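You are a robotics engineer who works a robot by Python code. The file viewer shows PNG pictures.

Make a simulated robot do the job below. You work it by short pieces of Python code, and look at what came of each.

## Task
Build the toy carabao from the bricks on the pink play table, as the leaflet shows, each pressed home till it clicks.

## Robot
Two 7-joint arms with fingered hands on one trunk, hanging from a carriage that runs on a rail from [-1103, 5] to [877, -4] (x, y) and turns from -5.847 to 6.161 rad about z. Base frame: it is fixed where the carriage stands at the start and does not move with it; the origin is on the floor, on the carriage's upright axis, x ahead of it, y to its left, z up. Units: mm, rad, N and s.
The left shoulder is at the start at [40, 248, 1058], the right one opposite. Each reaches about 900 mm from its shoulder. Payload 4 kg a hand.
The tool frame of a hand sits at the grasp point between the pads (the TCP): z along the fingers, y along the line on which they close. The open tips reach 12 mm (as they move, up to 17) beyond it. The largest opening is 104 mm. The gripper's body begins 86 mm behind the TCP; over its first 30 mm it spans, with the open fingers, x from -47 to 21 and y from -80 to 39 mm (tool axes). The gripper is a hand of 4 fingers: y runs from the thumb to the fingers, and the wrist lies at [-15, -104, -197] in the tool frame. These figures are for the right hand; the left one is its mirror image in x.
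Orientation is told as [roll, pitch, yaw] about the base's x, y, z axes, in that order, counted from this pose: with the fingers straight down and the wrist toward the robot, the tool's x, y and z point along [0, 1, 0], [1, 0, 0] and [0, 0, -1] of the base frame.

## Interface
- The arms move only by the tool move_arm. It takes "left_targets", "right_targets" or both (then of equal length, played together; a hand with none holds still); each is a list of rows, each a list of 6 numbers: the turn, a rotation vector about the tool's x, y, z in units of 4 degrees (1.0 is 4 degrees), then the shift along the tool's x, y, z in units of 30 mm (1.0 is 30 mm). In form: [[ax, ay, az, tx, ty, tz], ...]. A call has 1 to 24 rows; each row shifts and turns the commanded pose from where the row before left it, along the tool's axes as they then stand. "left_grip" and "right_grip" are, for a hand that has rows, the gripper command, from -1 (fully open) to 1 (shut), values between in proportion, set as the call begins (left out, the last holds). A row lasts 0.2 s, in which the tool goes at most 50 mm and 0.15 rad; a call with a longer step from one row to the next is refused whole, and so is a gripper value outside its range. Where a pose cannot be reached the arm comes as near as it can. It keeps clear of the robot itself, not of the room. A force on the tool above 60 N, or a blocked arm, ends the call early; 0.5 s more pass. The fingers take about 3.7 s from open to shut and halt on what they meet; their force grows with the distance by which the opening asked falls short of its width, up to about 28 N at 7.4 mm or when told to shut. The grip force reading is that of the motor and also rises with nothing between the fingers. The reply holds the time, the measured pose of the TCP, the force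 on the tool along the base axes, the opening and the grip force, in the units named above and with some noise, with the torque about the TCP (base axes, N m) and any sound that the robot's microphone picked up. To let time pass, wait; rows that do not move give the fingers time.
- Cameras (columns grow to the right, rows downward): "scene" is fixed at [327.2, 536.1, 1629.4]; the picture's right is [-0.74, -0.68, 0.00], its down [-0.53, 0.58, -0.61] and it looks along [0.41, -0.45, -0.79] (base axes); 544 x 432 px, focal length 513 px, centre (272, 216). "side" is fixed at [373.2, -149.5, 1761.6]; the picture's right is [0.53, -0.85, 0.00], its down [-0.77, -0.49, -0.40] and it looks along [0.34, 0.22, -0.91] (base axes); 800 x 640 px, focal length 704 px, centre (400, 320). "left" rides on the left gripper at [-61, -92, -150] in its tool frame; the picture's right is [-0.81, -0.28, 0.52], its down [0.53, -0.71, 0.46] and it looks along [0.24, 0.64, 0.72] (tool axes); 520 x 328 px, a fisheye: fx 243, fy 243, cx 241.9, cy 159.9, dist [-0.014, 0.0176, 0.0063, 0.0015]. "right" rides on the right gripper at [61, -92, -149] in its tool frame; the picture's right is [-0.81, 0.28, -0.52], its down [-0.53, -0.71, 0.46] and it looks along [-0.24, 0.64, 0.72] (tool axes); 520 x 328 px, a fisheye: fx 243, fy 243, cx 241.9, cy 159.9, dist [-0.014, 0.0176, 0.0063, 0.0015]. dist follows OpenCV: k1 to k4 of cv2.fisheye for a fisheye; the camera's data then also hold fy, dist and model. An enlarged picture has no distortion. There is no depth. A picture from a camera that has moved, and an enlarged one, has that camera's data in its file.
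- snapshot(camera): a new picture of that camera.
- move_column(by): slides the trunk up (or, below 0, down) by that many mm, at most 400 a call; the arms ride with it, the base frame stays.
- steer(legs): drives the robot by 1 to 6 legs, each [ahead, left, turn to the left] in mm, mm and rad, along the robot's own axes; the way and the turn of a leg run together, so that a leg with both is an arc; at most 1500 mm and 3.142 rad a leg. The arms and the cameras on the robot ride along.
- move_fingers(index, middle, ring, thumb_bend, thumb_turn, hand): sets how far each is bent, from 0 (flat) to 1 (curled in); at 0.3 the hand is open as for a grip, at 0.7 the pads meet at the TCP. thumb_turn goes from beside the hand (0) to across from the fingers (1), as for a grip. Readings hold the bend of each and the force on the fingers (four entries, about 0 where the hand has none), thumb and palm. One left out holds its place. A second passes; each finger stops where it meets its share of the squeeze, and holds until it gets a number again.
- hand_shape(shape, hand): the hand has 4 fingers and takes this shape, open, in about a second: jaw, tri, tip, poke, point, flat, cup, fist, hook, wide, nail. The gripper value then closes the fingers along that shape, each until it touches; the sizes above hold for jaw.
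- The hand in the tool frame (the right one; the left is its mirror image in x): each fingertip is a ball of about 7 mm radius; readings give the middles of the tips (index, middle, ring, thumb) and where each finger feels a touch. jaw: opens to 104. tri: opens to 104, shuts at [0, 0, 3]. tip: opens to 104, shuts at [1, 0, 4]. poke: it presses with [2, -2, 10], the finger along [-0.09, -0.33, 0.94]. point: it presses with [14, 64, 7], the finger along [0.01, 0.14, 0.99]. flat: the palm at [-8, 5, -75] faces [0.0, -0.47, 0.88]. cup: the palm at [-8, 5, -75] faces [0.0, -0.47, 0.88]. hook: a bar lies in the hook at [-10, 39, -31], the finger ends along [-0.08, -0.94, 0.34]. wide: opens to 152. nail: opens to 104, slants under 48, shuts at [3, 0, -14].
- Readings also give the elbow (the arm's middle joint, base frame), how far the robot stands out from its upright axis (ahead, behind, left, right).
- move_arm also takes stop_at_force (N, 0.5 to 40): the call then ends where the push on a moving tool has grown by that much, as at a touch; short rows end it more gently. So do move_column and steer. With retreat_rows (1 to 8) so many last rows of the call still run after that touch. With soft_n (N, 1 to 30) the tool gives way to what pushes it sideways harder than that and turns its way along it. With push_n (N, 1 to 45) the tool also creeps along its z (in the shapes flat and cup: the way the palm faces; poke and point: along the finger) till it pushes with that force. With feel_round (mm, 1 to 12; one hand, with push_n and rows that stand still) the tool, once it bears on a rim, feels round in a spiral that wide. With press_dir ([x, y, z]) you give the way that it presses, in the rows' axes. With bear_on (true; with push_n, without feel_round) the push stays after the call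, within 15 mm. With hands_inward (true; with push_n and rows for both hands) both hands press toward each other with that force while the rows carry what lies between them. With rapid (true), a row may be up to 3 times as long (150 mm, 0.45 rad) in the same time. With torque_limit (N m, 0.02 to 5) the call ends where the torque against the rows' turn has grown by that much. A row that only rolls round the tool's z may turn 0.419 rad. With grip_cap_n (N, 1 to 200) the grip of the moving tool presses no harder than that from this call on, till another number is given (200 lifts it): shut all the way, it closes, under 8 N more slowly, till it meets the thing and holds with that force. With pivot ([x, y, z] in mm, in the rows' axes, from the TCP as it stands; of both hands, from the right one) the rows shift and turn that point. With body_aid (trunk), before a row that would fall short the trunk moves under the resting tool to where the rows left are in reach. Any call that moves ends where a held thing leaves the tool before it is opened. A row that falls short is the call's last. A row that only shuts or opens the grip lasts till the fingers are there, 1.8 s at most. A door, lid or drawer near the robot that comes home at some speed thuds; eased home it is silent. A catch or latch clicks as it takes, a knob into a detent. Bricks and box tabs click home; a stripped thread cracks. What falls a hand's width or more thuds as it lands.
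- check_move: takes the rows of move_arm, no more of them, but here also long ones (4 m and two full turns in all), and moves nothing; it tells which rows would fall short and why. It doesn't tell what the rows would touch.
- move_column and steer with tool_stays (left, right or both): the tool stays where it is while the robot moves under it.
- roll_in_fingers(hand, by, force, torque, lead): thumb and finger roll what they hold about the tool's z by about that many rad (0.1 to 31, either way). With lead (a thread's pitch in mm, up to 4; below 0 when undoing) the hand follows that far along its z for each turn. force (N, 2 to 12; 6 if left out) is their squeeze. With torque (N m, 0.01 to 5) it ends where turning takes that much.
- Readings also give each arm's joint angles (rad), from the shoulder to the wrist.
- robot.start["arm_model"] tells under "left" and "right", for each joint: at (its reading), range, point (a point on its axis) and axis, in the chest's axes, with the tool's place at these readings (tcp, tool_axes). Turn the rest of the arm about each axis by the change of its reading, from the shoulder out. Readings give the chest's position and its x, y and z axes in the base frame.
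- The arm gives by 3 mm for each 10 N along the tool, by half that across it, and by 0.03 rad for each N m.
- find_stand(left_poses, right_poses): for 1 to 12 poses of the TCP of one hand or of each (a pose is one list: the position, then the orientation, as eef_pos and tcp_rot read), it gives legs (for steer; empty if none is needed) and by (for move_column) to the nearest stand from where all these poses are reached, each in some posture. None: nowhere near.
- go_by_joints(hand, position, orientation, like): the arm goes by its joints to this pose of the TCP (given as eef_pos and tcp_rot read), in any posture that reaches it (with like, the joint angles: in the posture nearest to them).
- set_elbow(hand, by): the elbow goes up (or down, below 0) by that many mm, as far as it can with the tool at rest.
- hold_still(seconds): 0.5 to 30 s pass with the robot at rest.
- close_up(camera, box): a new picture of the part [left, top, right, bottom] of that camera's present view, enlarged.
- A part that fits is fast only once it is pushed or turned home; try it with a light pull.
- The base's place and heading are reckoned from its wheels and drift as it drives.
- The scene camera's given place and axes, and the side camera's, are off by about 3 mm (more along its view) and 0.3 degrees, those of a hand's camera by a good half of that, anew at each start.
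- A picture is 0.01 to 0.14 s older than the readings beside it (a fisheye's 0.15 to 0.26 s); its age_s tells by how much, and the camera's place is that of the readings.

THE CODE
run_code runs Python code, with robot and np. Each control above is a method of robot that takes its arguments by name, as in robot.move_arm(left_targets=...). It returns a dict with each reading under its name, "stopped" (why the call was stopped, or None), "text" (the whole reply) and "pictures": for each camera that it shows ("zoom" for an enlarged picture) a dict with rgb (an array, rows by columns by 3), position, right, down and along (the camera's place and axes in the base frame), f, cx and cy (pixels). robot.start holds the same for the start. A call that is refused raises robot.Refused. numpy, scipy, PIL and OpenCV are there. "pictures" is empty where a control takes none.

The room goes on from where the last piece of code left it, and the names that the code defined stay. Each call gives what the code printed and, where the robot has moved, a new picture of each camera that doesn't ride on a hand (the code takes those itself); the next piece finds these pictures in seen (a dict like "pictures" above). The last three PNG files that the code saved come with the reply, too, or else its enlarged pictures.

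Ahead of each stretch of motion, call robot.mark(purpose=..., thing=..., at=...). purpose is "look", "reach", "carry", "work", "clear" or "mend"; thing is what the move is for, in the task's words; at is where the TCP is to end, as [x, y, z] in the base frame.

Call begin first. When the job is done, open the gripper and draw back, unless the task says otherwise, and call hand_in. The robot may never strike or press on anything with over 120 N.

Request:
begin()

```text
The code runs in /workdir/runs/start0.
clock: 0.0
left_eef_pos: [518.1, 311.8, 1012.1]
left_tcp_rot: [-0.001, 0.0, 0.0]
left_ft_force: [-0.2, 0.4, -0.4]
left_wrist_torque: [-0.02, 0.05, -0.02]
left_finger_gap: 103.5
left_finger_force: 0.0
left_shape: jaw
left_bend: [0.3, 0.3, 0.3, 0.3, 0.97]
left_finger forces: [0.1, 0.0, 0.0, 0.0, 0.1, 0.0]
left_fingertips: [[-6.0, 58.5, 2.8], [10.8, 58.5, 3.9], [27.3, 59.5, 0.2], [-1.3, -59.1, 2.0]]
left_joint angles: [0.887, 0.717, -0.19, 2.026, 0.836, -2.009, 0.478]
left_elbow: [251.8, 454.6, 922.9]
right_eef_pos: [509.4, -141.9, 1054.5]
right_tcp_rot: [0.0, 0.002, 0.001]
right_ft_force: [1.4, 0.5, -0.7]
right_wrist_torque: [0.01, 0.02, 0.05]
right_finger_gap: 103.6
right_finger_force: 0.1
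right_shape: jaw
right_bend: [0.3, 0.3, 0.3, 0.3, 0.97]
right_finger forces: [0.0, 0.0, 0.0, 0.0, 0.0, 0.0]
right_fingertips: [[6.7, 57.8, 2.6], [-10.6, 59.0, 4.4], [-27.1, 58.8, -0.1], [-0.5, -58.7, 1.7]]
right_joint angles: [1.361, 0.579, -0.756, 1.972, 0.979, -2.011, 0.96]
right_elbow: [320.4, -408.5, 1019.8]
trunk travel left (down, up): [-180.0, 583.0]
robot x, y, heading: [0.1, -0.9, 0.003]
stands out: [594.0, 94.0, 538.0, 488.0]
chest position: [0.4, -2.1, 1057.9]
chest axes: [[1.0, 0.0, 0.0], [0.0, 1.0, 0.0], [0.0, 0.0, 1.0]]
at 0 s; pictures: scene, side
```

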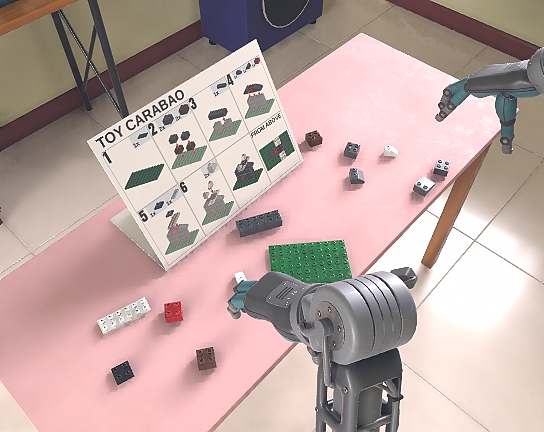

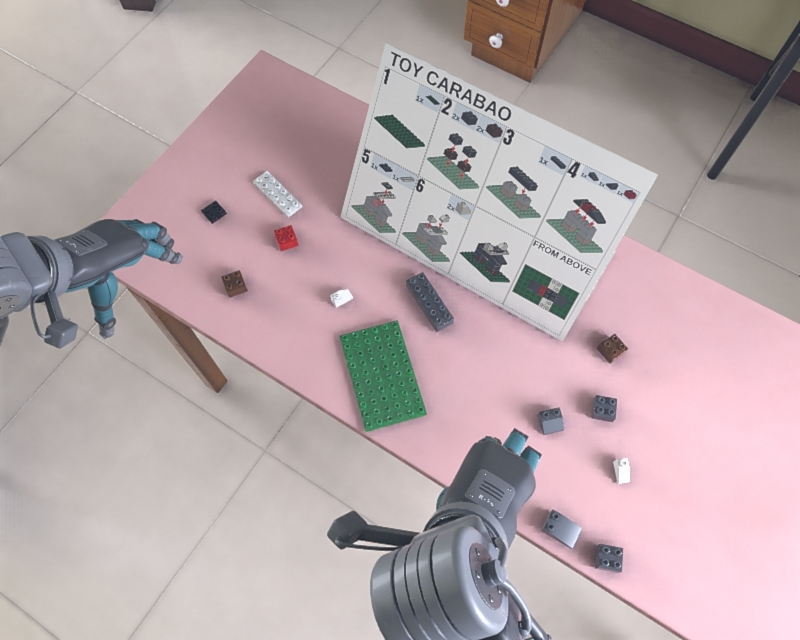

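```python
from PIL import Image
print(robot.start.keys())
for k,v in robot.start['pictures'].items():
    print(k,{a:(b if a!='rgb' else b.shape) for a,b in v.items()})
def cu(cam,box,name=None):
    r=robot.close_up(camera=cam,box=box)
    p=r['pictures']['zoom']
    if name: Image.fromarray(p['rgb']).save(name)
    return p
p=cu('side',[330,30,670,350],'leaf.png')
print({a:(b if a!='rgb' else b.shape) for a,b in p.items()})
print(robot.start['arm_model'])
```

```text
dict_keys(['stopped', 'text', 'clock', 'left_eef_pos', 'left_tcp_rot', 'left_ft_force', 'left_wrist_torque', 'left_finger_gap', 'left_finger_force', 'left_shape', 'left_bend', 'left_finger forces', 'left_fingertips', 'left_joint angles', 'left_elbow', 'right_eef_pos', 'right_tcp_rot', 'right_ft_force', 'right_wrist_torque', 'right_finger_gap', 'right_finger_force', 'right_shape', 'right_bend', 'right_finger forces', 'right_fingertips', 'right_joint angles', 'right_elbow', 'trunk travel left (down, up)', 'robot x, y, heading', 'stands out', 'chest position', 'chest axes', 'pictures', 'arm_model'])
scene {'position': array([ 327.2,  536.1, 1629.4]), 'right': array([-0.7373, -0.6755,  0.    ]), 'down': array([-0.5343,  0.5832, -0.6118]), 'along': array([ 0.4133, -0.4511, -0.791 ]), 'f': 513.3, 'cx': 272.0, 'cy': 216.0, 'age_s': 0.087, 'rgb': (432, 544, 3)}
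right {'position': array([ 419.5,  -79.5, 1203.1]), 'right': array([ 0.2762, -0.8097,  0.5177]), 'down': array([-0.7133, -0.5338, -0.4542]), 'along': array([ 0.6441, -0.2438, -0.725 ]), 'f': 243.0, 'cx': 241.9, 'cy': 159.9, 'fy': 243.0, 'dist': array([-0.014 ,  0.0176,  0.0063,  0.0015]), 'model': 'fisheye', 'age_s': 0.196, 'rgb': (328, 520, 3)}
left {'position': array([ 425.4,  248.9, 1161.7]), 'right': array([-0.2756, -0.8102, -0.5172]), 'down': array([-0.7135,  0.533 , -0.4547]), 'along': array([ 0.6441,  0.2437, -0.7251]), 'f': 243.0, 'cx': 241.9, 'cy': 159.9, 'fy': 243.0, 'dist': array([-0.014 ,  0.0176,  0.0063,  0.0015]), 'model': 'fisheye', 'age_s': 0.197, 'rgb': (328, 520, 3)}
side {'position': array([ 373.2, -149.5, 1761.6]), 'right': array([ 0.5332, -0.846 ,  0.    ]), 'down': array([-0.7739, -0.4877, -0.404 ]), 'along': array([ 0.3418,  0.2154, -0.9148]), 'f': 703.6, 'cx': 400.0, 'cy': 320.0, 'age_s': 0.1, 'rgb': (640, 800, 3)}
{'position': array([ 373.2, -149.5, 1761.6]), 'right': array([ 0.5332, -0.846 ,  0.    ]), 'down': array([-0.7739, -0.4877, -0.404 ]), 'along': array([ 0.3418,  0.2154, -0.9148]), 'f': 1407.2, 'cx': 200.0, 'cy': 580.0, 'age_s': 0.1, 'rgb': (640, 800, 3)}
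{'left': {'at': [0.88575, 0.71663, -0.19007, 2.02685, 0.83514, -2.0087, 0.47874], 'range': [[-1.15192, 2.96706], [-0.40143, 2.56563], [-2.56563, 2.56563], [0.03491, 2.51327], [-2.86234, 2.86234], [-2.00713, 2.00713], [-3.00197, 3.00197]], 'point': [[40.0, 176.5, 0.0], [40.0, 248.3, 0.0], [96.8, 312.2, -46.4], [251.5, 457.0, -133.8], [320.9, 426.3, -45.2], [413.4, 326.6, 151.4], [446.5, 326.6, 107.4]], 'axis': [[0.0, -1.0, 0.0], [0.6327, 0.0, 0.7744], [-0.5839, -0.6569, 0.4771], [0.38, -0.7404, -0.5544], [-0.3869, 0.4171, -0.8224], [-0.3679, -0.8876, -0.2771], [-0.6017, 0.0, 0.7987]], 'slides': [False, False, False, False, False, False, False], 'tcp': [517.8, 311.6, -45.9], 'tool_axes': [[-0.0001, 1.0, -0.0001], [1.0, 0.0001, -0.0002], [-0.0002, -0.0001, -1.0]]}, 'right': {'at': [1.36118, 0.57997, -0.75538, 1.97205, 0.97861, -2.0101, 0.96045], 'range': [[-1.15192, 2.96706], [-0.40143, 2.56563], [-2.56563, 2.56563], [0.03491, 2.51327], [-2.86234, 2.86234], [-2.00713, 2.00713], [-3.00197, 3.00197]], 'point': [[40.0, -176.5, 0.0], [40.0, -248.3, 0.0], [119.6, -301.6, -16.9], [321.4, -408.4, -37.0], [368.6, -333.6, 39.0], [406.4, -156.2, 194.7], [439.5, -156.2, 150.8]], 'axis': [[0.0, -1.0, 0.0], [-0.208, 0.0, -0.9781], [0.8182, -0.548, -0.174], [-0.2476, -0.6089, 0.7536], [0.1581, 0.742, 0.6515], [0.6549, -0.5726, 0.4932], [0.6016, 0.0001, -0.7988]], 'slides': [False, False, False, False, False, False, False], 'tcp': [510.8, -141.3, -2.5], 'tool_axes': [[-0.0006, 1.0, -0.0004], [1.0, 0.0006, -0.0003], [-0.0003, -0.0004, -1.0]]}}
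at 0 s; pictures: leaf.png
```

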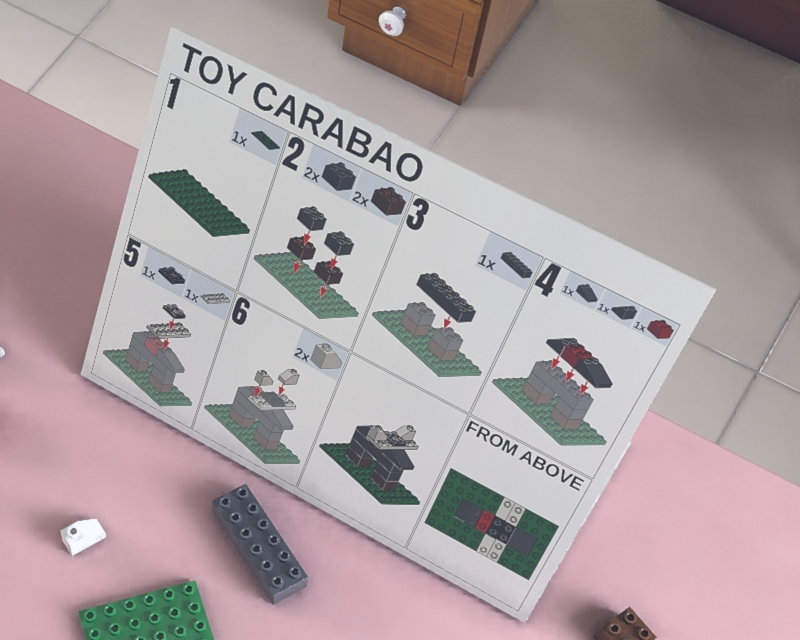

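```python
import cv2
def cuc(cam,cx,cy,w,name=None):
    asp={'side':0.8,'scene':432/544}.get(cam,328/520)
    return cu(cam,[cx-w/2,cy-w*asp/2,cx+w/2,cy+w*asp/2],name)
p=cuc('side',462,150,125,'a.png'); print(p['f'])
p=cuc('side',528,185,125,'b.png')
p=cuc('side',592,215,125,'c.png')
```

```text
4503.0
at 0 s; pictures: a.png, b.png, c.png
```

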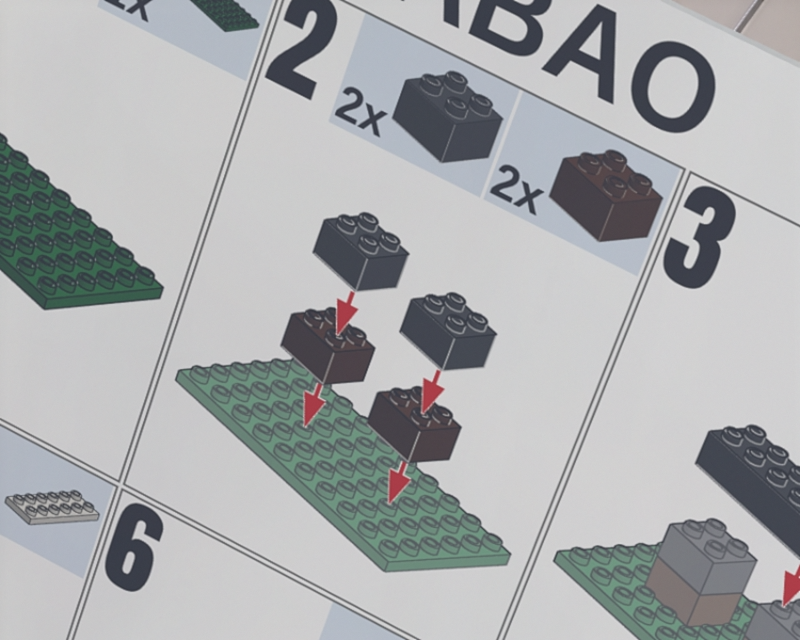

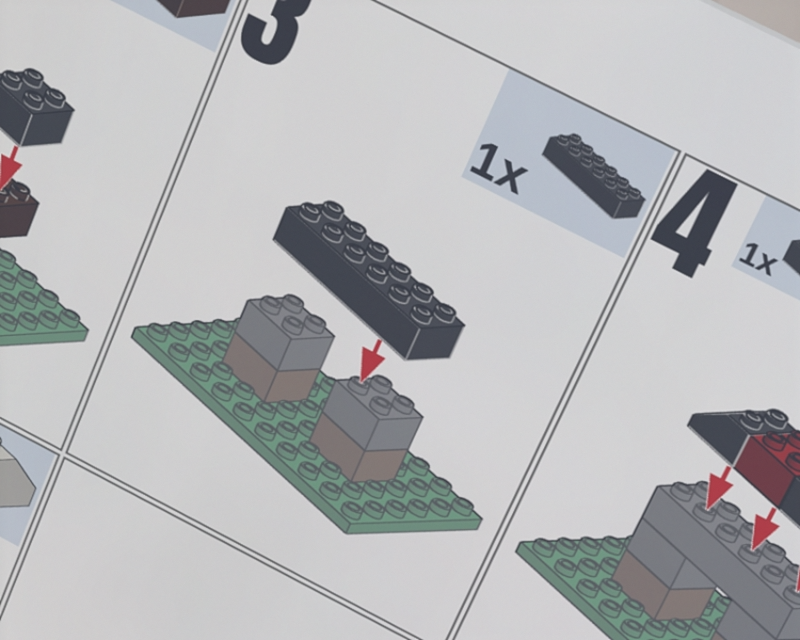

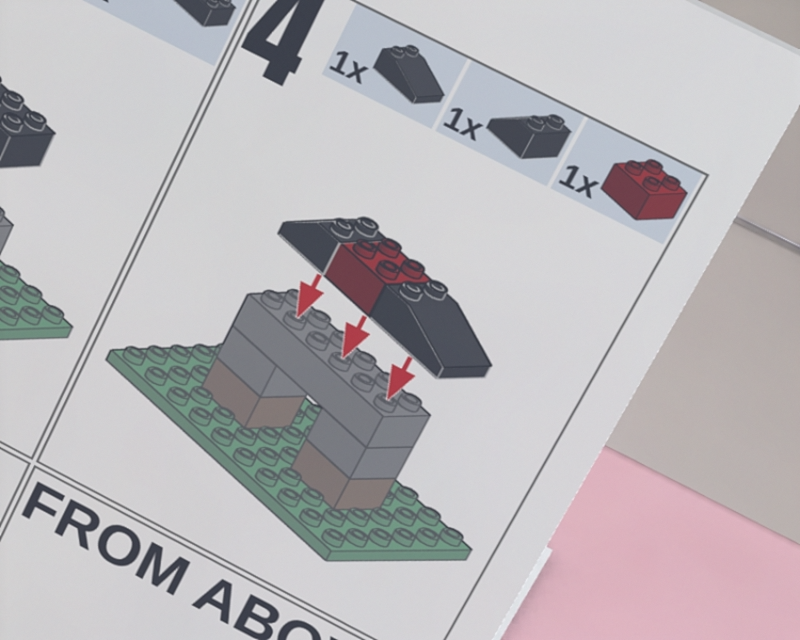

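```python
p=cuc('side',385,195,125,'a.png'); print(p['f'])
p=cuc('side',462,240,133,'b.png')
p=cuc('side',540,285,125,'c.png')
```

```text
4503.0
at 0 s; pictures: a.png, b.png, c.png
```

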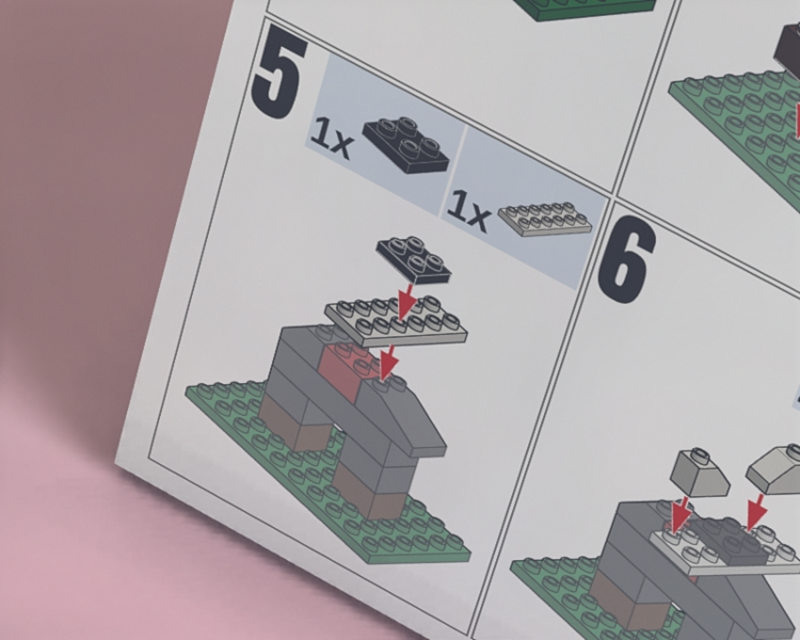

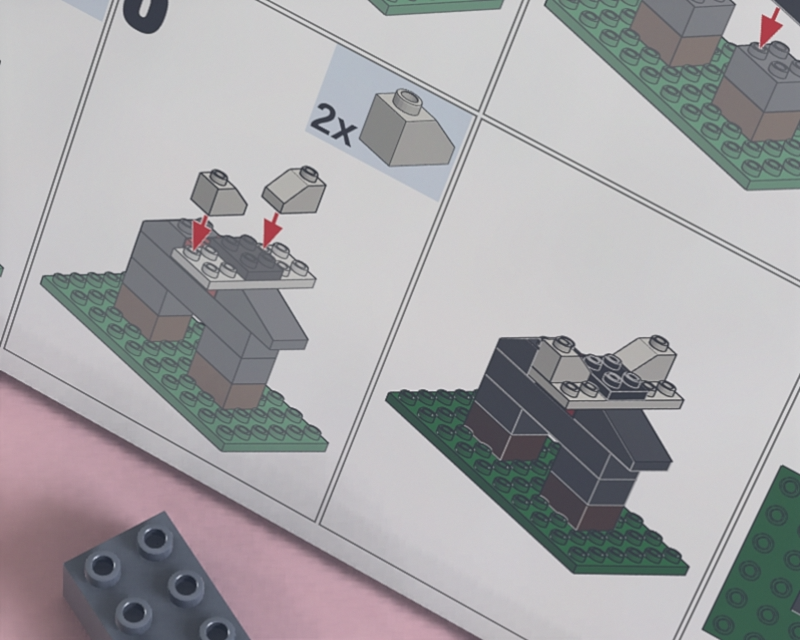

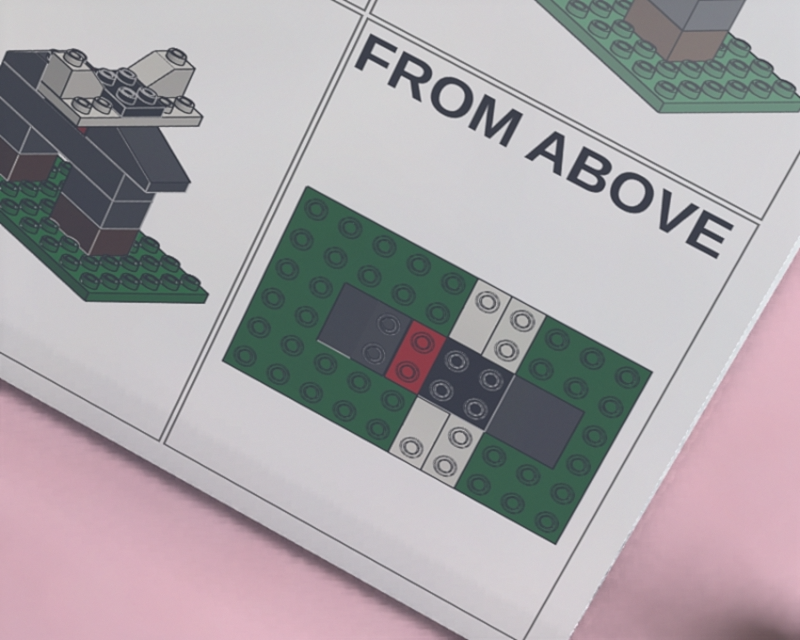

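```python
pA=cuc('side',265,240,200,'a.png')
pB=cuc('side',390,350,220,'b.png')
pC=cuc('side',590,450,320,'c.png')
```

```text
at 0 s; pictures: a.png, b.png, c.png
```

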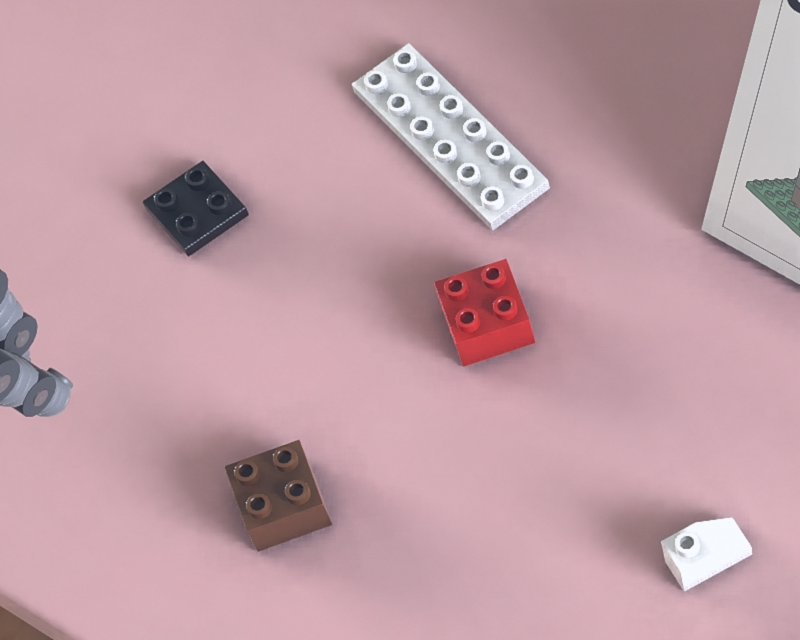

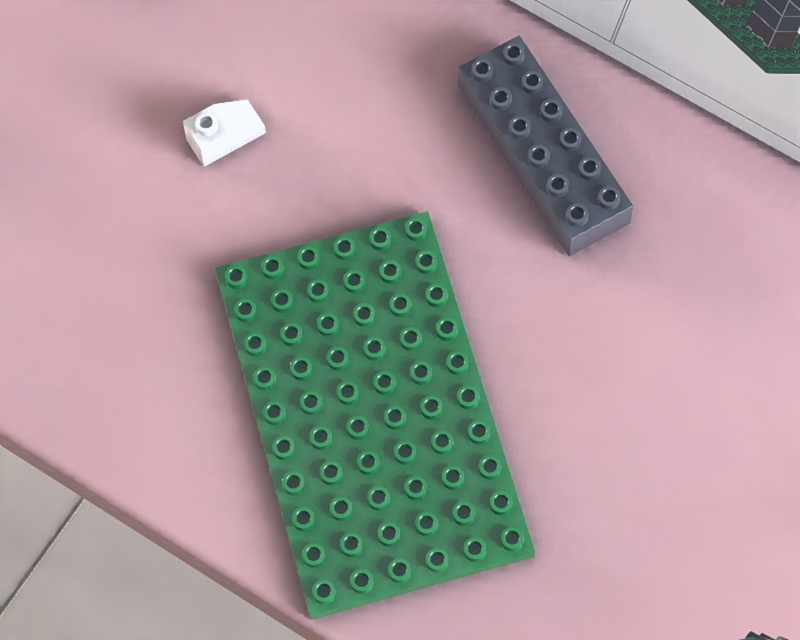

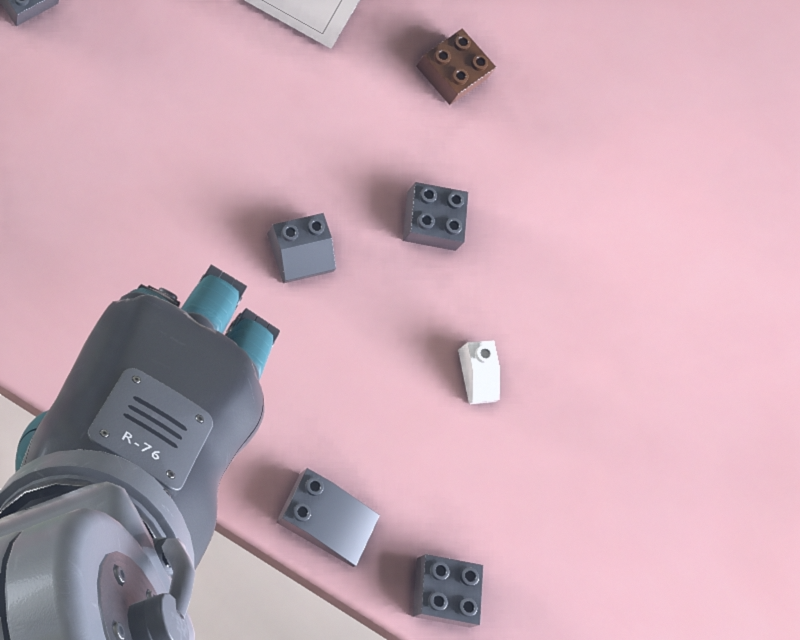

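```python
sA=cuc('scene',165,340,160,'a.png')
sB=cuc('scene',295,250,150,'b.png')
sC=cuc('scene',380,165,170,'c.png')
print(sA['rgb'].shape)
```

```text
(432, 544, 3)
at 0 s; pictures: a.png, b.png, c.png
```

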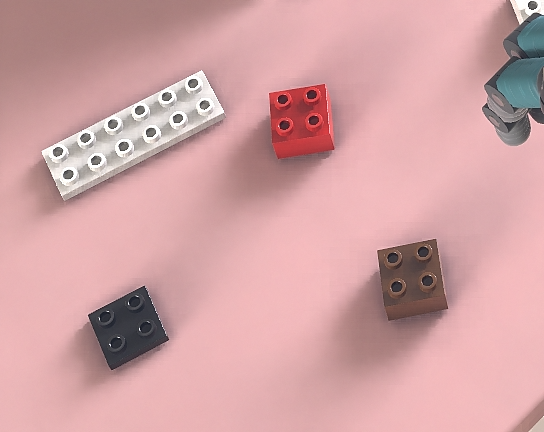

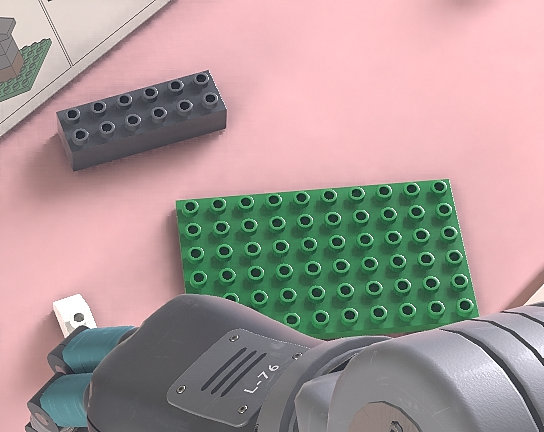

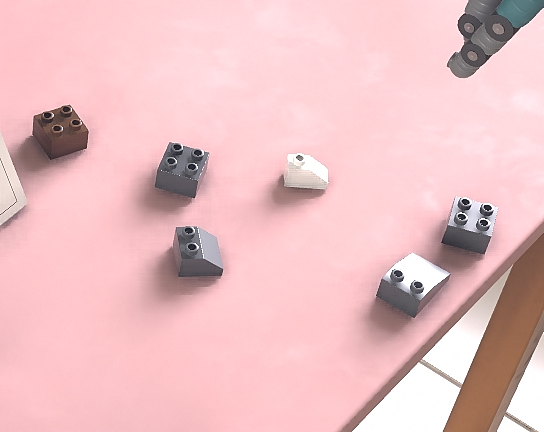

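```python
for c in ['left','right']:
    p=robot.snapshot(camera=c)['pictures'][c]
    Image.fromarray(p['rgb']).resize((1040,656),Image.LANCZOS).save(c+'.png')
```

```text
at 0 s; pictures: left.png, right.png
```

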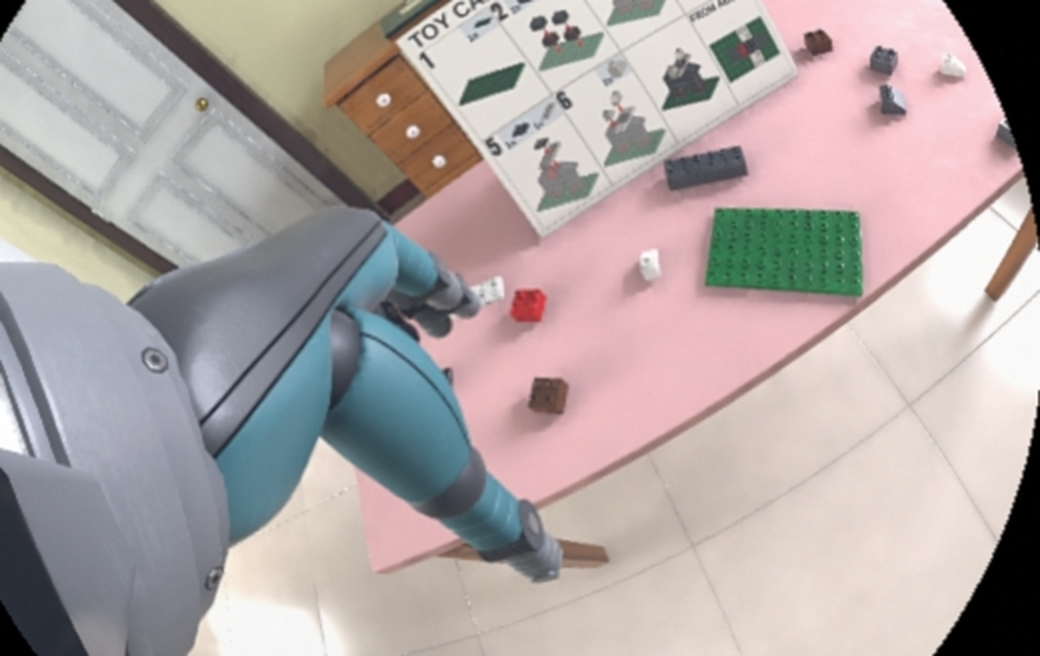

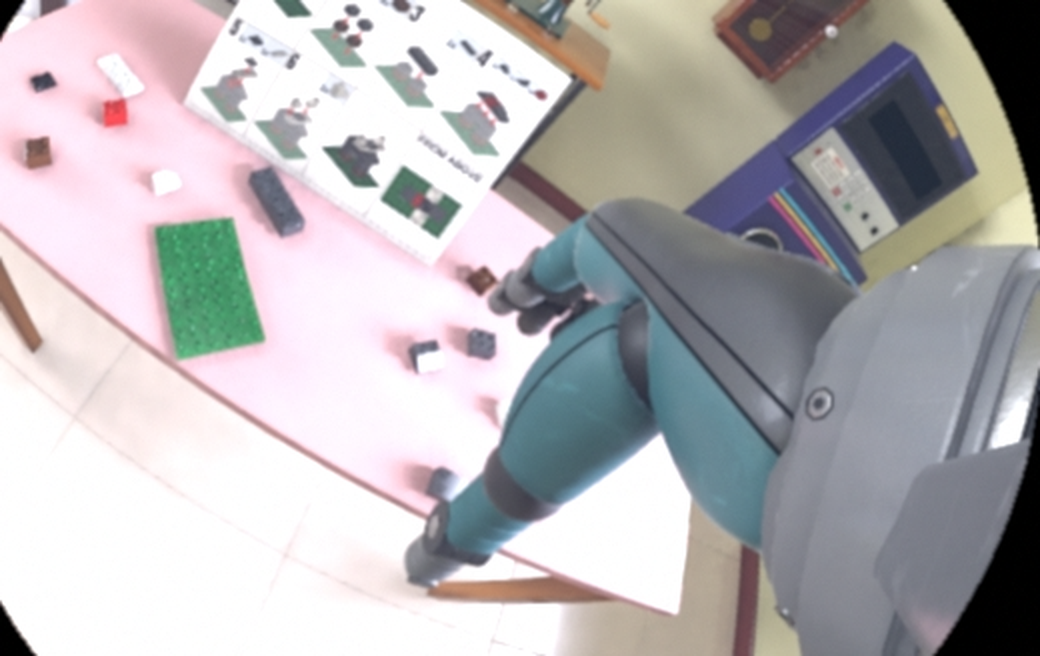

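```python
from scipy.optimize import least_squares
from scipy.spatial.transform import Rotation as Rot
np.set_printoptions(precision=2,suppress=True,linewidth=150)
def camR(p):
    M=np.array([p['right'],p['down'],p['along']],float)
    U,S,Vt=np.linalg.svd(M); return U@Vt
def ray(p,uv):
    uv=np.asarray(uv,float)
    if p.get('model')=='fisheye':
        K=np.array([[p['f'],0,p['cx']],[0,p['fy'],p['cy']],[0,0,1.]])
        xy=cv2.fisheye.undistortPoints(uv.reshape(-1,1,2),K,np.array(p['dist'],float)).reshape(2)
    else: xy=np.array([(uv[0]-p['cx'])/p['f'],(uv[1]-p['cy'])/p['f']])
    d=camR(p).T@np.array([xy[0],xy[1],1.]); return np.array(p['position'],float),d/np.linalg.norm(d)
def proj(p,X):
    X=np.atleast_2d(X); c=(X-p['position'])@camR(p).T
    if p.get('model')=='fisheye':
        r=np.hypot(c[:,0],c[:,1]); th=np.arctan2(r,c[:,2]); k=p['dist']
        td=th*(1+k[0]*th**2+k[1]*th**4+k[2]*th**6+k[3]*th**8)
        return np.c_[p['cx']+p['f']*td*c[:,0]/r,p['cy']+p['fy']*td*c[:,1]/r]
    return np.c_[p['cx']+p['f']*c[:,0]/c[:,2],p['cy']+p['f']*c[:,1]/c[:,2]]
def tri(*obs):
    A=np.zeros((3,3));b=np.zeros(3);rs=[]
    for p,uv in obs:
        o,d=ray(p,uv);M=np.eye(3)-np.outer(d,d);A+=M;b+=M@o;rs.append((o,M))
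    X=np.linalg.solve(A,b); return X,max(np.linalg.norm(M@(X-o)) for o,M in rs)
def onz(p,uv,z):
    o,d=ray(p,uv); return o+d*(z-o[2])/d[2]
pairs={
'green_a':((pB,(415,228)),(sB,(190,206))),
'green_b':((pB,(512,538)),(sB,(439,186))),
'green_c':((pB,(324,591)),(sB,(465,305))),
'long_a':((pB,(513,51)),(sB,(73,114))),
'long_b':((pB,(609,196)),(sB,(201,78))),
'long_c':((pB,(577,213)),(sB,(211,99))),
'red1':((pA,(493,274)),(sA,(282,99))),
'red2':((pA,(467,319)),(sA,(314,121))),
'brownL1':((pA,(285,457)),(sA,(393,258))),
'brownL2':((pA,(257,504)),(sA,(428,280))),
'white1':((pA,(405,59)),(sA,(58,152))),
'white2':((pA,(491,197)),(sA,(204,106))),
'black1':((pA,(196,176)),(sA,(106,317))),
'brownR':((pC,(463,40)),(sC,(47,116))),
'greyB':((pC,(441,570)),(sC,(461,217))),
'wsR':((pC,(485,352)),(sC,(299,158))),
'wsL':((pB,(206,122)),(sB,(79,317))),
}
for k,v in pairs.items(): print(k,*tri(*v))
```

```text
green_a [736.69  92.26 746.48] 3.806298165786716
green_b [640.55 -15.53 746.02] 4.274866806372139
green_c [581.    37.75 745.05] 4.23239780868185
long_a [825.34  97.59 760.8 ] 4.39244221557358
long_b [788.3   26.6  759.95] 4.226821728636069
long_c [773.88  34.1  759.67] 4.593193899526177
red1 [786.13 330.19 758.44] 3.071800560685054
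red2 [763.2  326.94 757.78] 3.2021981288704526
brownL1 [672.69 351.36 757.43] 3.3100402056775144
brownL2 [649.84 347.45 758.49] 3.157135442783413
white1 [859.2  432.22 745.34] 2.92452797566027
white2 [822.11 359.58 744.97] 2.9677137449786195
black1 [763.47 471.65 745.44] 3.0269616180000134
brownR [ 891.72 -210.51  760.42] 5.744603800877204
greyB [ 602.76 -334.15  757.45] 5.527029121171129
wsR [ 723.75 -303.61  759.26] 5.586929468159266
wsL [726.06 192.89 759.31] 3.7567723973966998
at 0 s; pictures: none, as the robot has not moved
```

```python
base={c:robot.snapshot(camera=c)['pictures'][c] for c in ['side','scene','left','right']}
for i in range(4):
    r=robot.snapshot(camera='left'); print([k for k in r.keys()] if i==0 else '', r['pictures']['left']['position'], r['pictures']['left']['along'].tolist(), r.get('left_eef_pos'))
print(r['text'])
def zoom_at(cam,X,w=None,name=None):
    b=robot.snapshot(camera=cam)['pictures'][cam] if cam in('left','right') else base[cam]
    H,W=b['rgb'].shape[:2]
    if w is None: w=W/6
    h=w*H/W
    u,v=proj(b,np.array(X,float))[0]
    u=np.clip(u,w/2,W-w/2); v=np.clip(v,h/2,H-h/2)
    p=cu(cam,[float(u-w/2),float(v-h/2),float(u+w/2),float(v+h/2)],name); p['cam']=cam
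    p['base']={k:v for k,v in b.items() if k!='rgb'}
    return p
p=zoom_at('left',[661,349,750],name='a.png'); print({a:b for a,b in p.items() if a!='rgb'},p['rgb'].shape)
p=zoom_at('right',[660,65,745],w=130,name='b.png')
p=zoom_at('side',[661,349,750],w=60,name='c.png'); print(p['f'])
```

```text
['stopped', 'text', 'taken', 'pictures'] [ 425.4  248.9 1161.7] [0.6441, 0.2437, -0.7251] None
 [ 425.4  248.9 1161.7] [0.6441, 0.2437, -0.7251] None
 [ 425.4  248.9 1161.7] [0.6441, 0.2437, -0.7251] None
 [ 425.4  248.9 1161.7] [0.6441, 0.2437, -0.7251] None
taken
{'position': array([ 425.4,  248.9, 1161.7]), 'right': array([-0.28, -0.81, -0.52]), 'down': array([-0.71,  0.53, -0.45]), 'along': array([ 0.64,  0.24, -0.73]), 'f': 1376.0, 'cx': 55.5, 'cy': 41.4, 'age_s': 0.197, 'cam': 'left', 'base': {'position': array([ 425.4,  248.9, 1161.7]), 'right': array([-0.28, -0.81, -0.52]), 'down': array([-0.71,  0.53, -0.45]), 'along': array([ 0.64,  0.24, -0.73]), 'f': 243.0, 'cx': 241.9, 'cy': 159.9, 'fy': 243.0, 'dist': array([-0.01,  0.02,  0.01,  0.  ]), 'model': 'fisheye', 'age_s': 0.197}} (520, 520, 3)
9381.2
at 0 s; pictures: a.png, b.png, c.png
```

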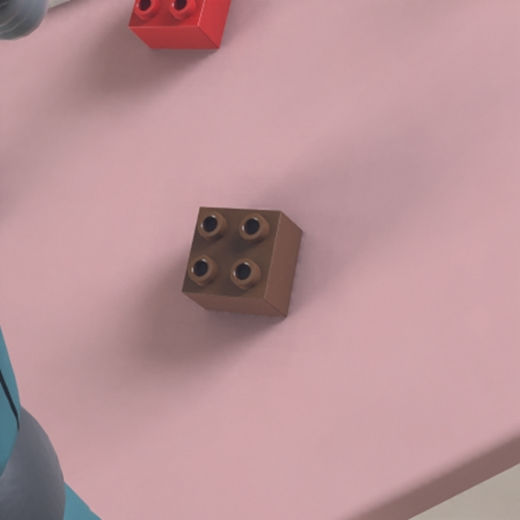

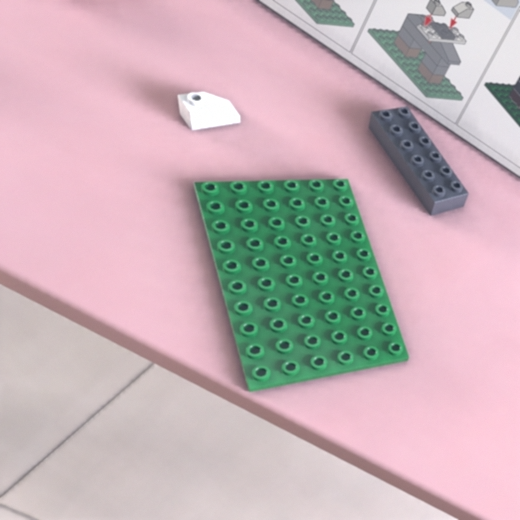

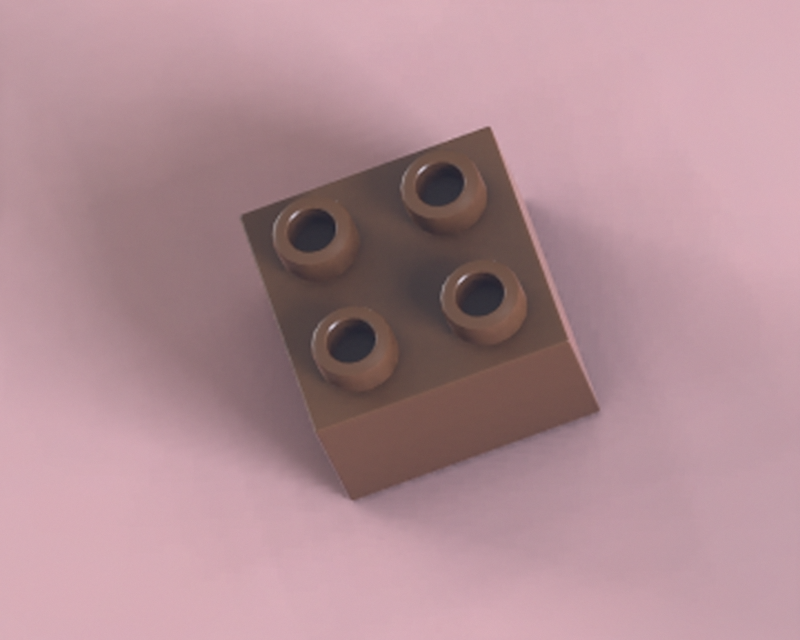

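```python
from scipy.ndimage import map_coordinates, gaussian_filter
from scipy.spatial import ConvexHull
DIM=dict(gap=0.2,H=19.2,Hp=6.4,Hg=6.4,lip=3.4,sh=4.5,sr=4.8)
# name: (nx,ny,kind); slopes descend toward local +x
SPEC={'green':(10,6,'g'),'brownL':(2,2,'b'),'brownR':(2,2,'b'),'greyA':(2,2,'b'),'greyB':(2,2,'b'),'long':(6,2,'b'),'red':(2,2,'b'),
'slope2':(2,2,'s'),'slope3':(3,2,'s'),'white':(6,2,'p'),'black':(2,2,'p'),'wsL':(2,1,'s'),'wsR':(2,1,'s')}
def geom(name,D=None):
    D=D or DIM
    nx,ny,k=SPEC[name]; a=nx*8-D['gap']/2; b=ny*8-D['gap']/2
    h={'b':D['H'],'s':D['H'],'p':D['Hp'],'g':D['Hg']}[k]
    prof=[(-a,0),(a,0),(a,h),(-a,h)] if k!='s' else [(-a,0),(a,0),(a,D['lip']),(-nx*8+16+D.get('ft',0),h),(-a,h)]
    n=len(prof)
    V=np.array([(x,-b,z) for x,z in prof]+[(x,b,z) for x,z in prof])
    F=[list(range(n)),list(range(n,2*n))]+[[i,(i+1)%n,(i+1)%n+n,i+n] for i in range(n)]
    c=V.mean(0); N=[]
    for f in F:
        nn=np.cross(V[f[1]]-V[f[0]],V[f[2]]-V[f[1]]); nn/=np.linalg.norm(nn)
        if nn@(V[f[0]]-c)<0: nn=-nn
        N.append(nn)
    E={}
    for fi,f in enumerate(F):
        for i in range(len(f)): E.setdefault(tuple(sorted((f[i],f[(i+1)%len(f)]))),[]).append(fi)
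    S=np.array([(-nx*8+8+16*i,-ny*8+8+16*j,h) for i in range(nx if k!='s' else 1) for j in range(ny)])
    return dict(V=V,F=F,N=np.array(N),E=E,S=S,h=h)
def verts(name,D):
    nx,ny,k=SPEC[name]; a=nx*8-D['gap']/2; b=ny*8-D['gap']/2
    h={'b':D['H'],'s':D['H'],'p':D['Hp'],'g':D['Hg']}[k]
    prof=[(-a,0),(a,0),(a,h),(-a,h)] if k!='s' else [(-a,0),(a,0),(a,D['lip']),(-nx*8+16+D.get('ft',0),h),(-a,h)]
    return np.array([(x,-b,z) for x,z in prof]+[(x,b,z) for x,z in prof])
def Tof(pos,yaw=0,R=None):
    T=np.eye(4); T[:3,:3]=Rot.from_euler('z',yaw,degrees=True).as_matrix() if R is None else R; T[:3,3]=pos; return T
def app(T,X): return np.asarray(X,float)@T[:3,:3].T+T[:3,3]
inv=np.linalg.inv
def occluded(Xw,C,scene):
    # Xw points, C camera; scene: dict name->T
    occ=np.zeros(len(Xw),bool)
    for nm,T in scene.items():
        if np.linalg.norm(T[:3,3]-Xw.mean(0))>250: continue
        g=geom(nm); Ti=inv(T); X=app(Ti,Xw); c=app(Ti,C); d=c-X; d/=np.linalg.norm(d,axis=1)[:,None]
        t0=np.zeros(len(X)); t1=np.full(len(X),1e9)
        for f,n in zip(g['F'],g['N']):
            off=n@g['V'][f[0]]-0.15; num=off-X@n; den=d@n
            with np.errstate(divide='ignore',invalid='ignore'): t=num/den
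            t1=np.where(den>0,np.minimum(t1,t),t1); t0=np.where(den<0,np.maximum(t0,t),t0)
        occ|=t1>t0+0.3
        for zz in np.linspace(g['h'],g['h']+DIM['sh'],4):
            t=(zz-X[:,2])/d[:,2]; Q=X[:,:2]+d[:,:2]*t[:,None]
            dist=np.linalg.norm(Q[:,None]-g['S'][None,:,:2],axis=2).min(1)
            occ|=(t>=-1e-6)&(dist<DIM['sr']+0.9)
    return occ
def samples(name,T,p,scene=None,step=1.5):
    g=geom(name); c=app(inv(T),p['position']); front=[n@(c-g['V'][f[0]])/np.linalg.norm(c-g['V'][f[0]]) for f,n in zip(g['F'],g['N'])]
    out=[]
    for (i,j),fs in g['E'].items():
        if max(front[f] for f in fs)<=0: continue
        L=np.linalg.norm(g['V'][i]-g['V'][j])
        for s in np.arange(1.2,L-1.0,step): out.append((i,j,s/L))
    o=np.array(out); I=o[:,0].astype(int);J=o[:,1].astype(int);s=o[:,2]
    X=g['V'][I]*(1-s[:,None])+g['V'][J]*s[:,None]; Xw=app(T,X)
    sc=dict(scene or {}); sc[name]=T
    ok=~occluded(Xw,np.array(p['position']),sc)
    uv=proj(p,Xw); t=proj(p,app(T,X+0.01*(g['V'][J]-g['V'][I])))-uv; t/=np.linalg.norm(t,axis=1)[:,None]
    H,W=p['rgb'].shape[:2]; ok&=(uv[:,0]>6)&(uv[:,0]<W-6)&(uv[:,1]>6)&(uv[:,1]<H-6)
    if 'mask' in p:
        ok&=~p['mask'][np.clip(uv[:,1].astype(int),0,H-1),np.clip(uv[:,0].astype(int),0,W-1)]
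    return dict(I=I[ok],J=J[ok],s=s[ok],X=X[ok],uv=uv[ok],t=t[ok],n=np.c_[-t[ok,1],t[ok,0]])
def lum(p):
    if 'L' not in p: p['L']=gaussian_filter(p['rgb'].astype(float)@[0.299,0.587,0.114],0.6)
    return p['L']
def search(p,S,rng,thr=1.5):
    L=lum(p); offs=np.arange(-rng-1,rng+1.01,0.25)
    prof=0
    for a in (-2,-1,0,1,2):
        P=S['uv'][:,None]+S['n'][:,None]*offs[None,:,None]+a*S['t'][:,None]-0.5
        prof=prof+map_coordinates(L,[P[...,1],P[...,0]],order=1,mode='nearest')/5
    G=np.abs(prof[:,6:]-prof[:,:-6])/1.5; o=offs[3:-3]
    pk=(G[:,1:-1]>=G[:,2:])&(G[:,1:-1]>=G[:,:-2])
    sc=np.where(pk,np.minimum(G[:,1:-1],12)**0.8*np.exp(-0.5*(o[1:-1]/(rng*0.8))**2),0)
    k=sc.argmax(1)+1; r=np.arange(len(k)); a,b,c=G[r,k-1],G[r,k],G[r,k+1]
    d=o[k]+0.25*np.clip(0.5*(a-c)/np.minimum(a-2*b+c,-1e-9),-1,1)
    ok=(b>thr)&(sc.max(1)>0)
    out={k_:v[ok] for k_,v in S.items()}; out['m']=(S['uv']+S['n']*d[:,None])[ok]; out['g']=b[ok]; out['d']=d[ok]
    return out
def dT(T,x):
    T2=T.copy(); T2[:3,3]+=x[:3]; T2[:3,:3]=Rot.from_rotvec(np.radians(x[3:6])).as_matrix()@T[:3,:3]; return T2
def fit(name,T,pics,dof=(0,1,5),scene=None,rngs=(3,2,1.2,0.7,0.5),prior=None,verbose=False):
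    T0=T.copy()
    for rg in rngs:
        obs=[]
        for p in pics:
            sc=p['f']/((T[:3,3]-p['position'])@p['along'])
            S=samples(name,T,p,scene)
            if len(S['s'])==0: continue
            obs.append((p,search(p,S,max(rg*sc,1.5)),sc))
        def res(y):
            x=np.zeros(6); x[list(dof)]=y; T2=dT(T,x)
            r=[((proj(p,app(T2,S['X']))-S['m'])*S['n']).sum(1)/sc for p,S,sc in obs if len(S['s'])]
            return np.concatenate(r+[np.array(y)*0.02])
        s=least_squares(res,np.zeros(len(dof)),loss='cauchy',f_scale=max(0.12,rg*0.25))
        x=np.zeros(6); x[list(dof)]=s.x; T=dT(T,x)
    return T,dict(n=len(s.fun),inl=int((np.abs(s.fun)<0.25).sum()),med=round(float(np.median(np.abs(s.fun))),3))
def overlay(p,scene,names=None,scale=1,crop=None):
    im=cv2.resize(p['rgb'],None,fx=scale,fy=scale,interpolation=cv2.INTER_CUBIC); al=[]
    for nm in (names or scene):
        S=samples(nm,scene[nm],p,scene,step=1.5)
        for u in S['uv']: cv2.circle(im,(int((u[0]*scale-0.5)*16),int((u[1]*scale-0.5)*16)),10,(0,255,255),-1,cv2.LINE_AA,4)
        al.append(S['uv'])
    if crop is not None:
        al=np.concatenate(al)*scale
        lo=np.maximum(al.min(0)-crop,0).astype(int); hi=(al.max(0)+crop).astype(int); im=im[lo[1]:hi[1],lo[0]:hi[0]]
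    return im
def sheet(ims,name,cell=300,cols=4):
    rows=(len(ims)+cols-1)//cols; S=np.zeros((rows*cell,cols*cell,3),np.uint8)
    for i,im in enumerate(ims):
        f=cell/max(im.shape[:2]); im=cv2.resize(im,(int(im.shape[1]*f),int(im.shape[0]*f)),interpolation=cv2.INTER_AREA if f<1 else cv2.INTER_CUBIC)
        S[i//cols*cell:i//cols*cell+im.shape[0],i%cols*cell:i%cols*cell+im.shape[1]]=im
    Image.fromarray(S).save(name)
def yawof(T): return np.degrees(np.arctan2(T[1,0],T[0,0]))
ZT=737.
def init2(name,p,uv1,l1,uv2,l2):
    A=onz(p,uv1,ZT+l1[2]);B=onz(p,uv2,ZT+l2[2]); l1=np.array(l1,float);l2=np.array(l2,float)
    yaw=np.degrees(np.arctan2(*(B-A)[1::-1])-np.arctan2(*(l2-l1)[1::-1])); T=Tof([0,0,0],yaw)
    T[:3,3]=(A+B)/2-app(T,(l1+l2)/2); return T
hb=19.2;hp=6.4
P0={'green':init2('green',pB,(324,591),(-72,40,9),(415,228),(72,-40,9)),
'long':init2('long',pB,(577,213),(-40,8,22),(513,51),(40,-8,22)),
'red':init2('red',pA,(467,319),(-8,8,22),(493,274),(8,-8,22)),
'brownL':init2('brownL',pA,(257,504),(-8,8,22),(285,457),(8,-8,22)),
'white':init2('white',pA,(491,197),(-40,8,9),(405,59),(40,-8,9)),
'black':init2('black',pA,(186,222),(-8,8,9),(196,176),(8,-8,9)),
'brownR':init2('brownR',pC,(460,75),(-8,8,22),(463,40),(8,-8,22)),
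'greyA':init2('greyA',pC,(427,220),(-8,8,22),(457,198),(8,-8,22)),
'greyB':init2('greyB',pC,(439,601),(-8,8,22),(471,576),(8,-8,22)),
'slope2':init2('slope2',pC,(290,232),(-8,-8,22),(317,226),(-8,8,22)),
'slope3':init2('slope3',pC,(307,468),(-24,16,19.2),(357,565),(24,-16,3.4)),
'wsL':init2('wsL',pB,(183,121),(-16,8,19.2),(266,130),(16,-8,2)),
'wsR':init2('wsR',pC,(495,341),(-16,8,19.2),(471,403),(16,-8,3)),
}
Z0={}
for nm,T in P0.items():
    for c in ['side','scene','left','right']:
        X=T[:3,3]+[0,0,10]; u,v=proj(base[c],X)[0]
        if c=='left' and nm in('greyB','slope3','black','white','wsR'): continue
        if c=='right' and nm in('greyB','slope3','wsR'): continue
        if c=='scene' and nm in('wsL',): continue
        w=None
        if nm=='green': w={'side':160,'scene':110,'left':100,'right':95}[c]
        Z0[nm,c]=zoom_at(c,X,w)
ims=[]
for nm in P0:
    P0[nm],info=fit(nm,P0[nm],[Z0[nm,'side']]); print(nm,P0[nm][:3,3],round(yawof(P0[nm]),1),info)
    ims.append(overlay(Z0[nm,'side'],P0,[nm],2,25))
sheet(ims,'a.png')
```

```text
green [662.73  65.52 737.  ] 48.3 {'n': 507, 'inl': 482, 'med': 0.056}
long [804.43  66.33 737.  ] 62.3 {'n': 250, 'inl': 169, 'med': 0.111}
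red [777.47 329.19 737.  ] 52.9 {'n': 148, 'inl': 124, 'med': 0.107}
brownL [664.09 349.42 737.  ] 54.9 {'n': 150, 'inl': 98, 'med': 0.087}
white [843.25 396.18 737.  ] 74.8 {'n': 252, 'inl': 240, 'med': 0.101}
black [756.01 466.38 737.  ] 73.5 {'n': 114, 'inl': 103, 'med': 0.077}
brownR [ 886.83 -214.86  737.  ] 67.0 {'n': 150, 'inl': 113, 'med': 0.098}
greyA [ 792.63 -245.72  737.  ] 21.6 {'n': 147, 'inl': 93, 'med': 0.184}
greyB [ 602.96 -343.81  737.  ] 21.9 {'n': 153, 'inl': 120, 'med': 0.139}
slope2 [ 733.24 -187.99  737.  ] -134.5 {'n': 141, 'inl': 103, 'med': 0.14}
slope3 [ 603.65 -271.68  737.  ] -88.3 {'n': 184, 'inl': 159, 'med': 0.139}
wsL [737.03 189.86 737.  ] -25.9 {'n': 89, 'inl': 81, 'med': 0.062}
wsR [ 722.37 -308.79  737.  ] -142.0 {'n': 113, 'inl': 84, 'med': 0.123}
at 0 s; pictures: a.png
```

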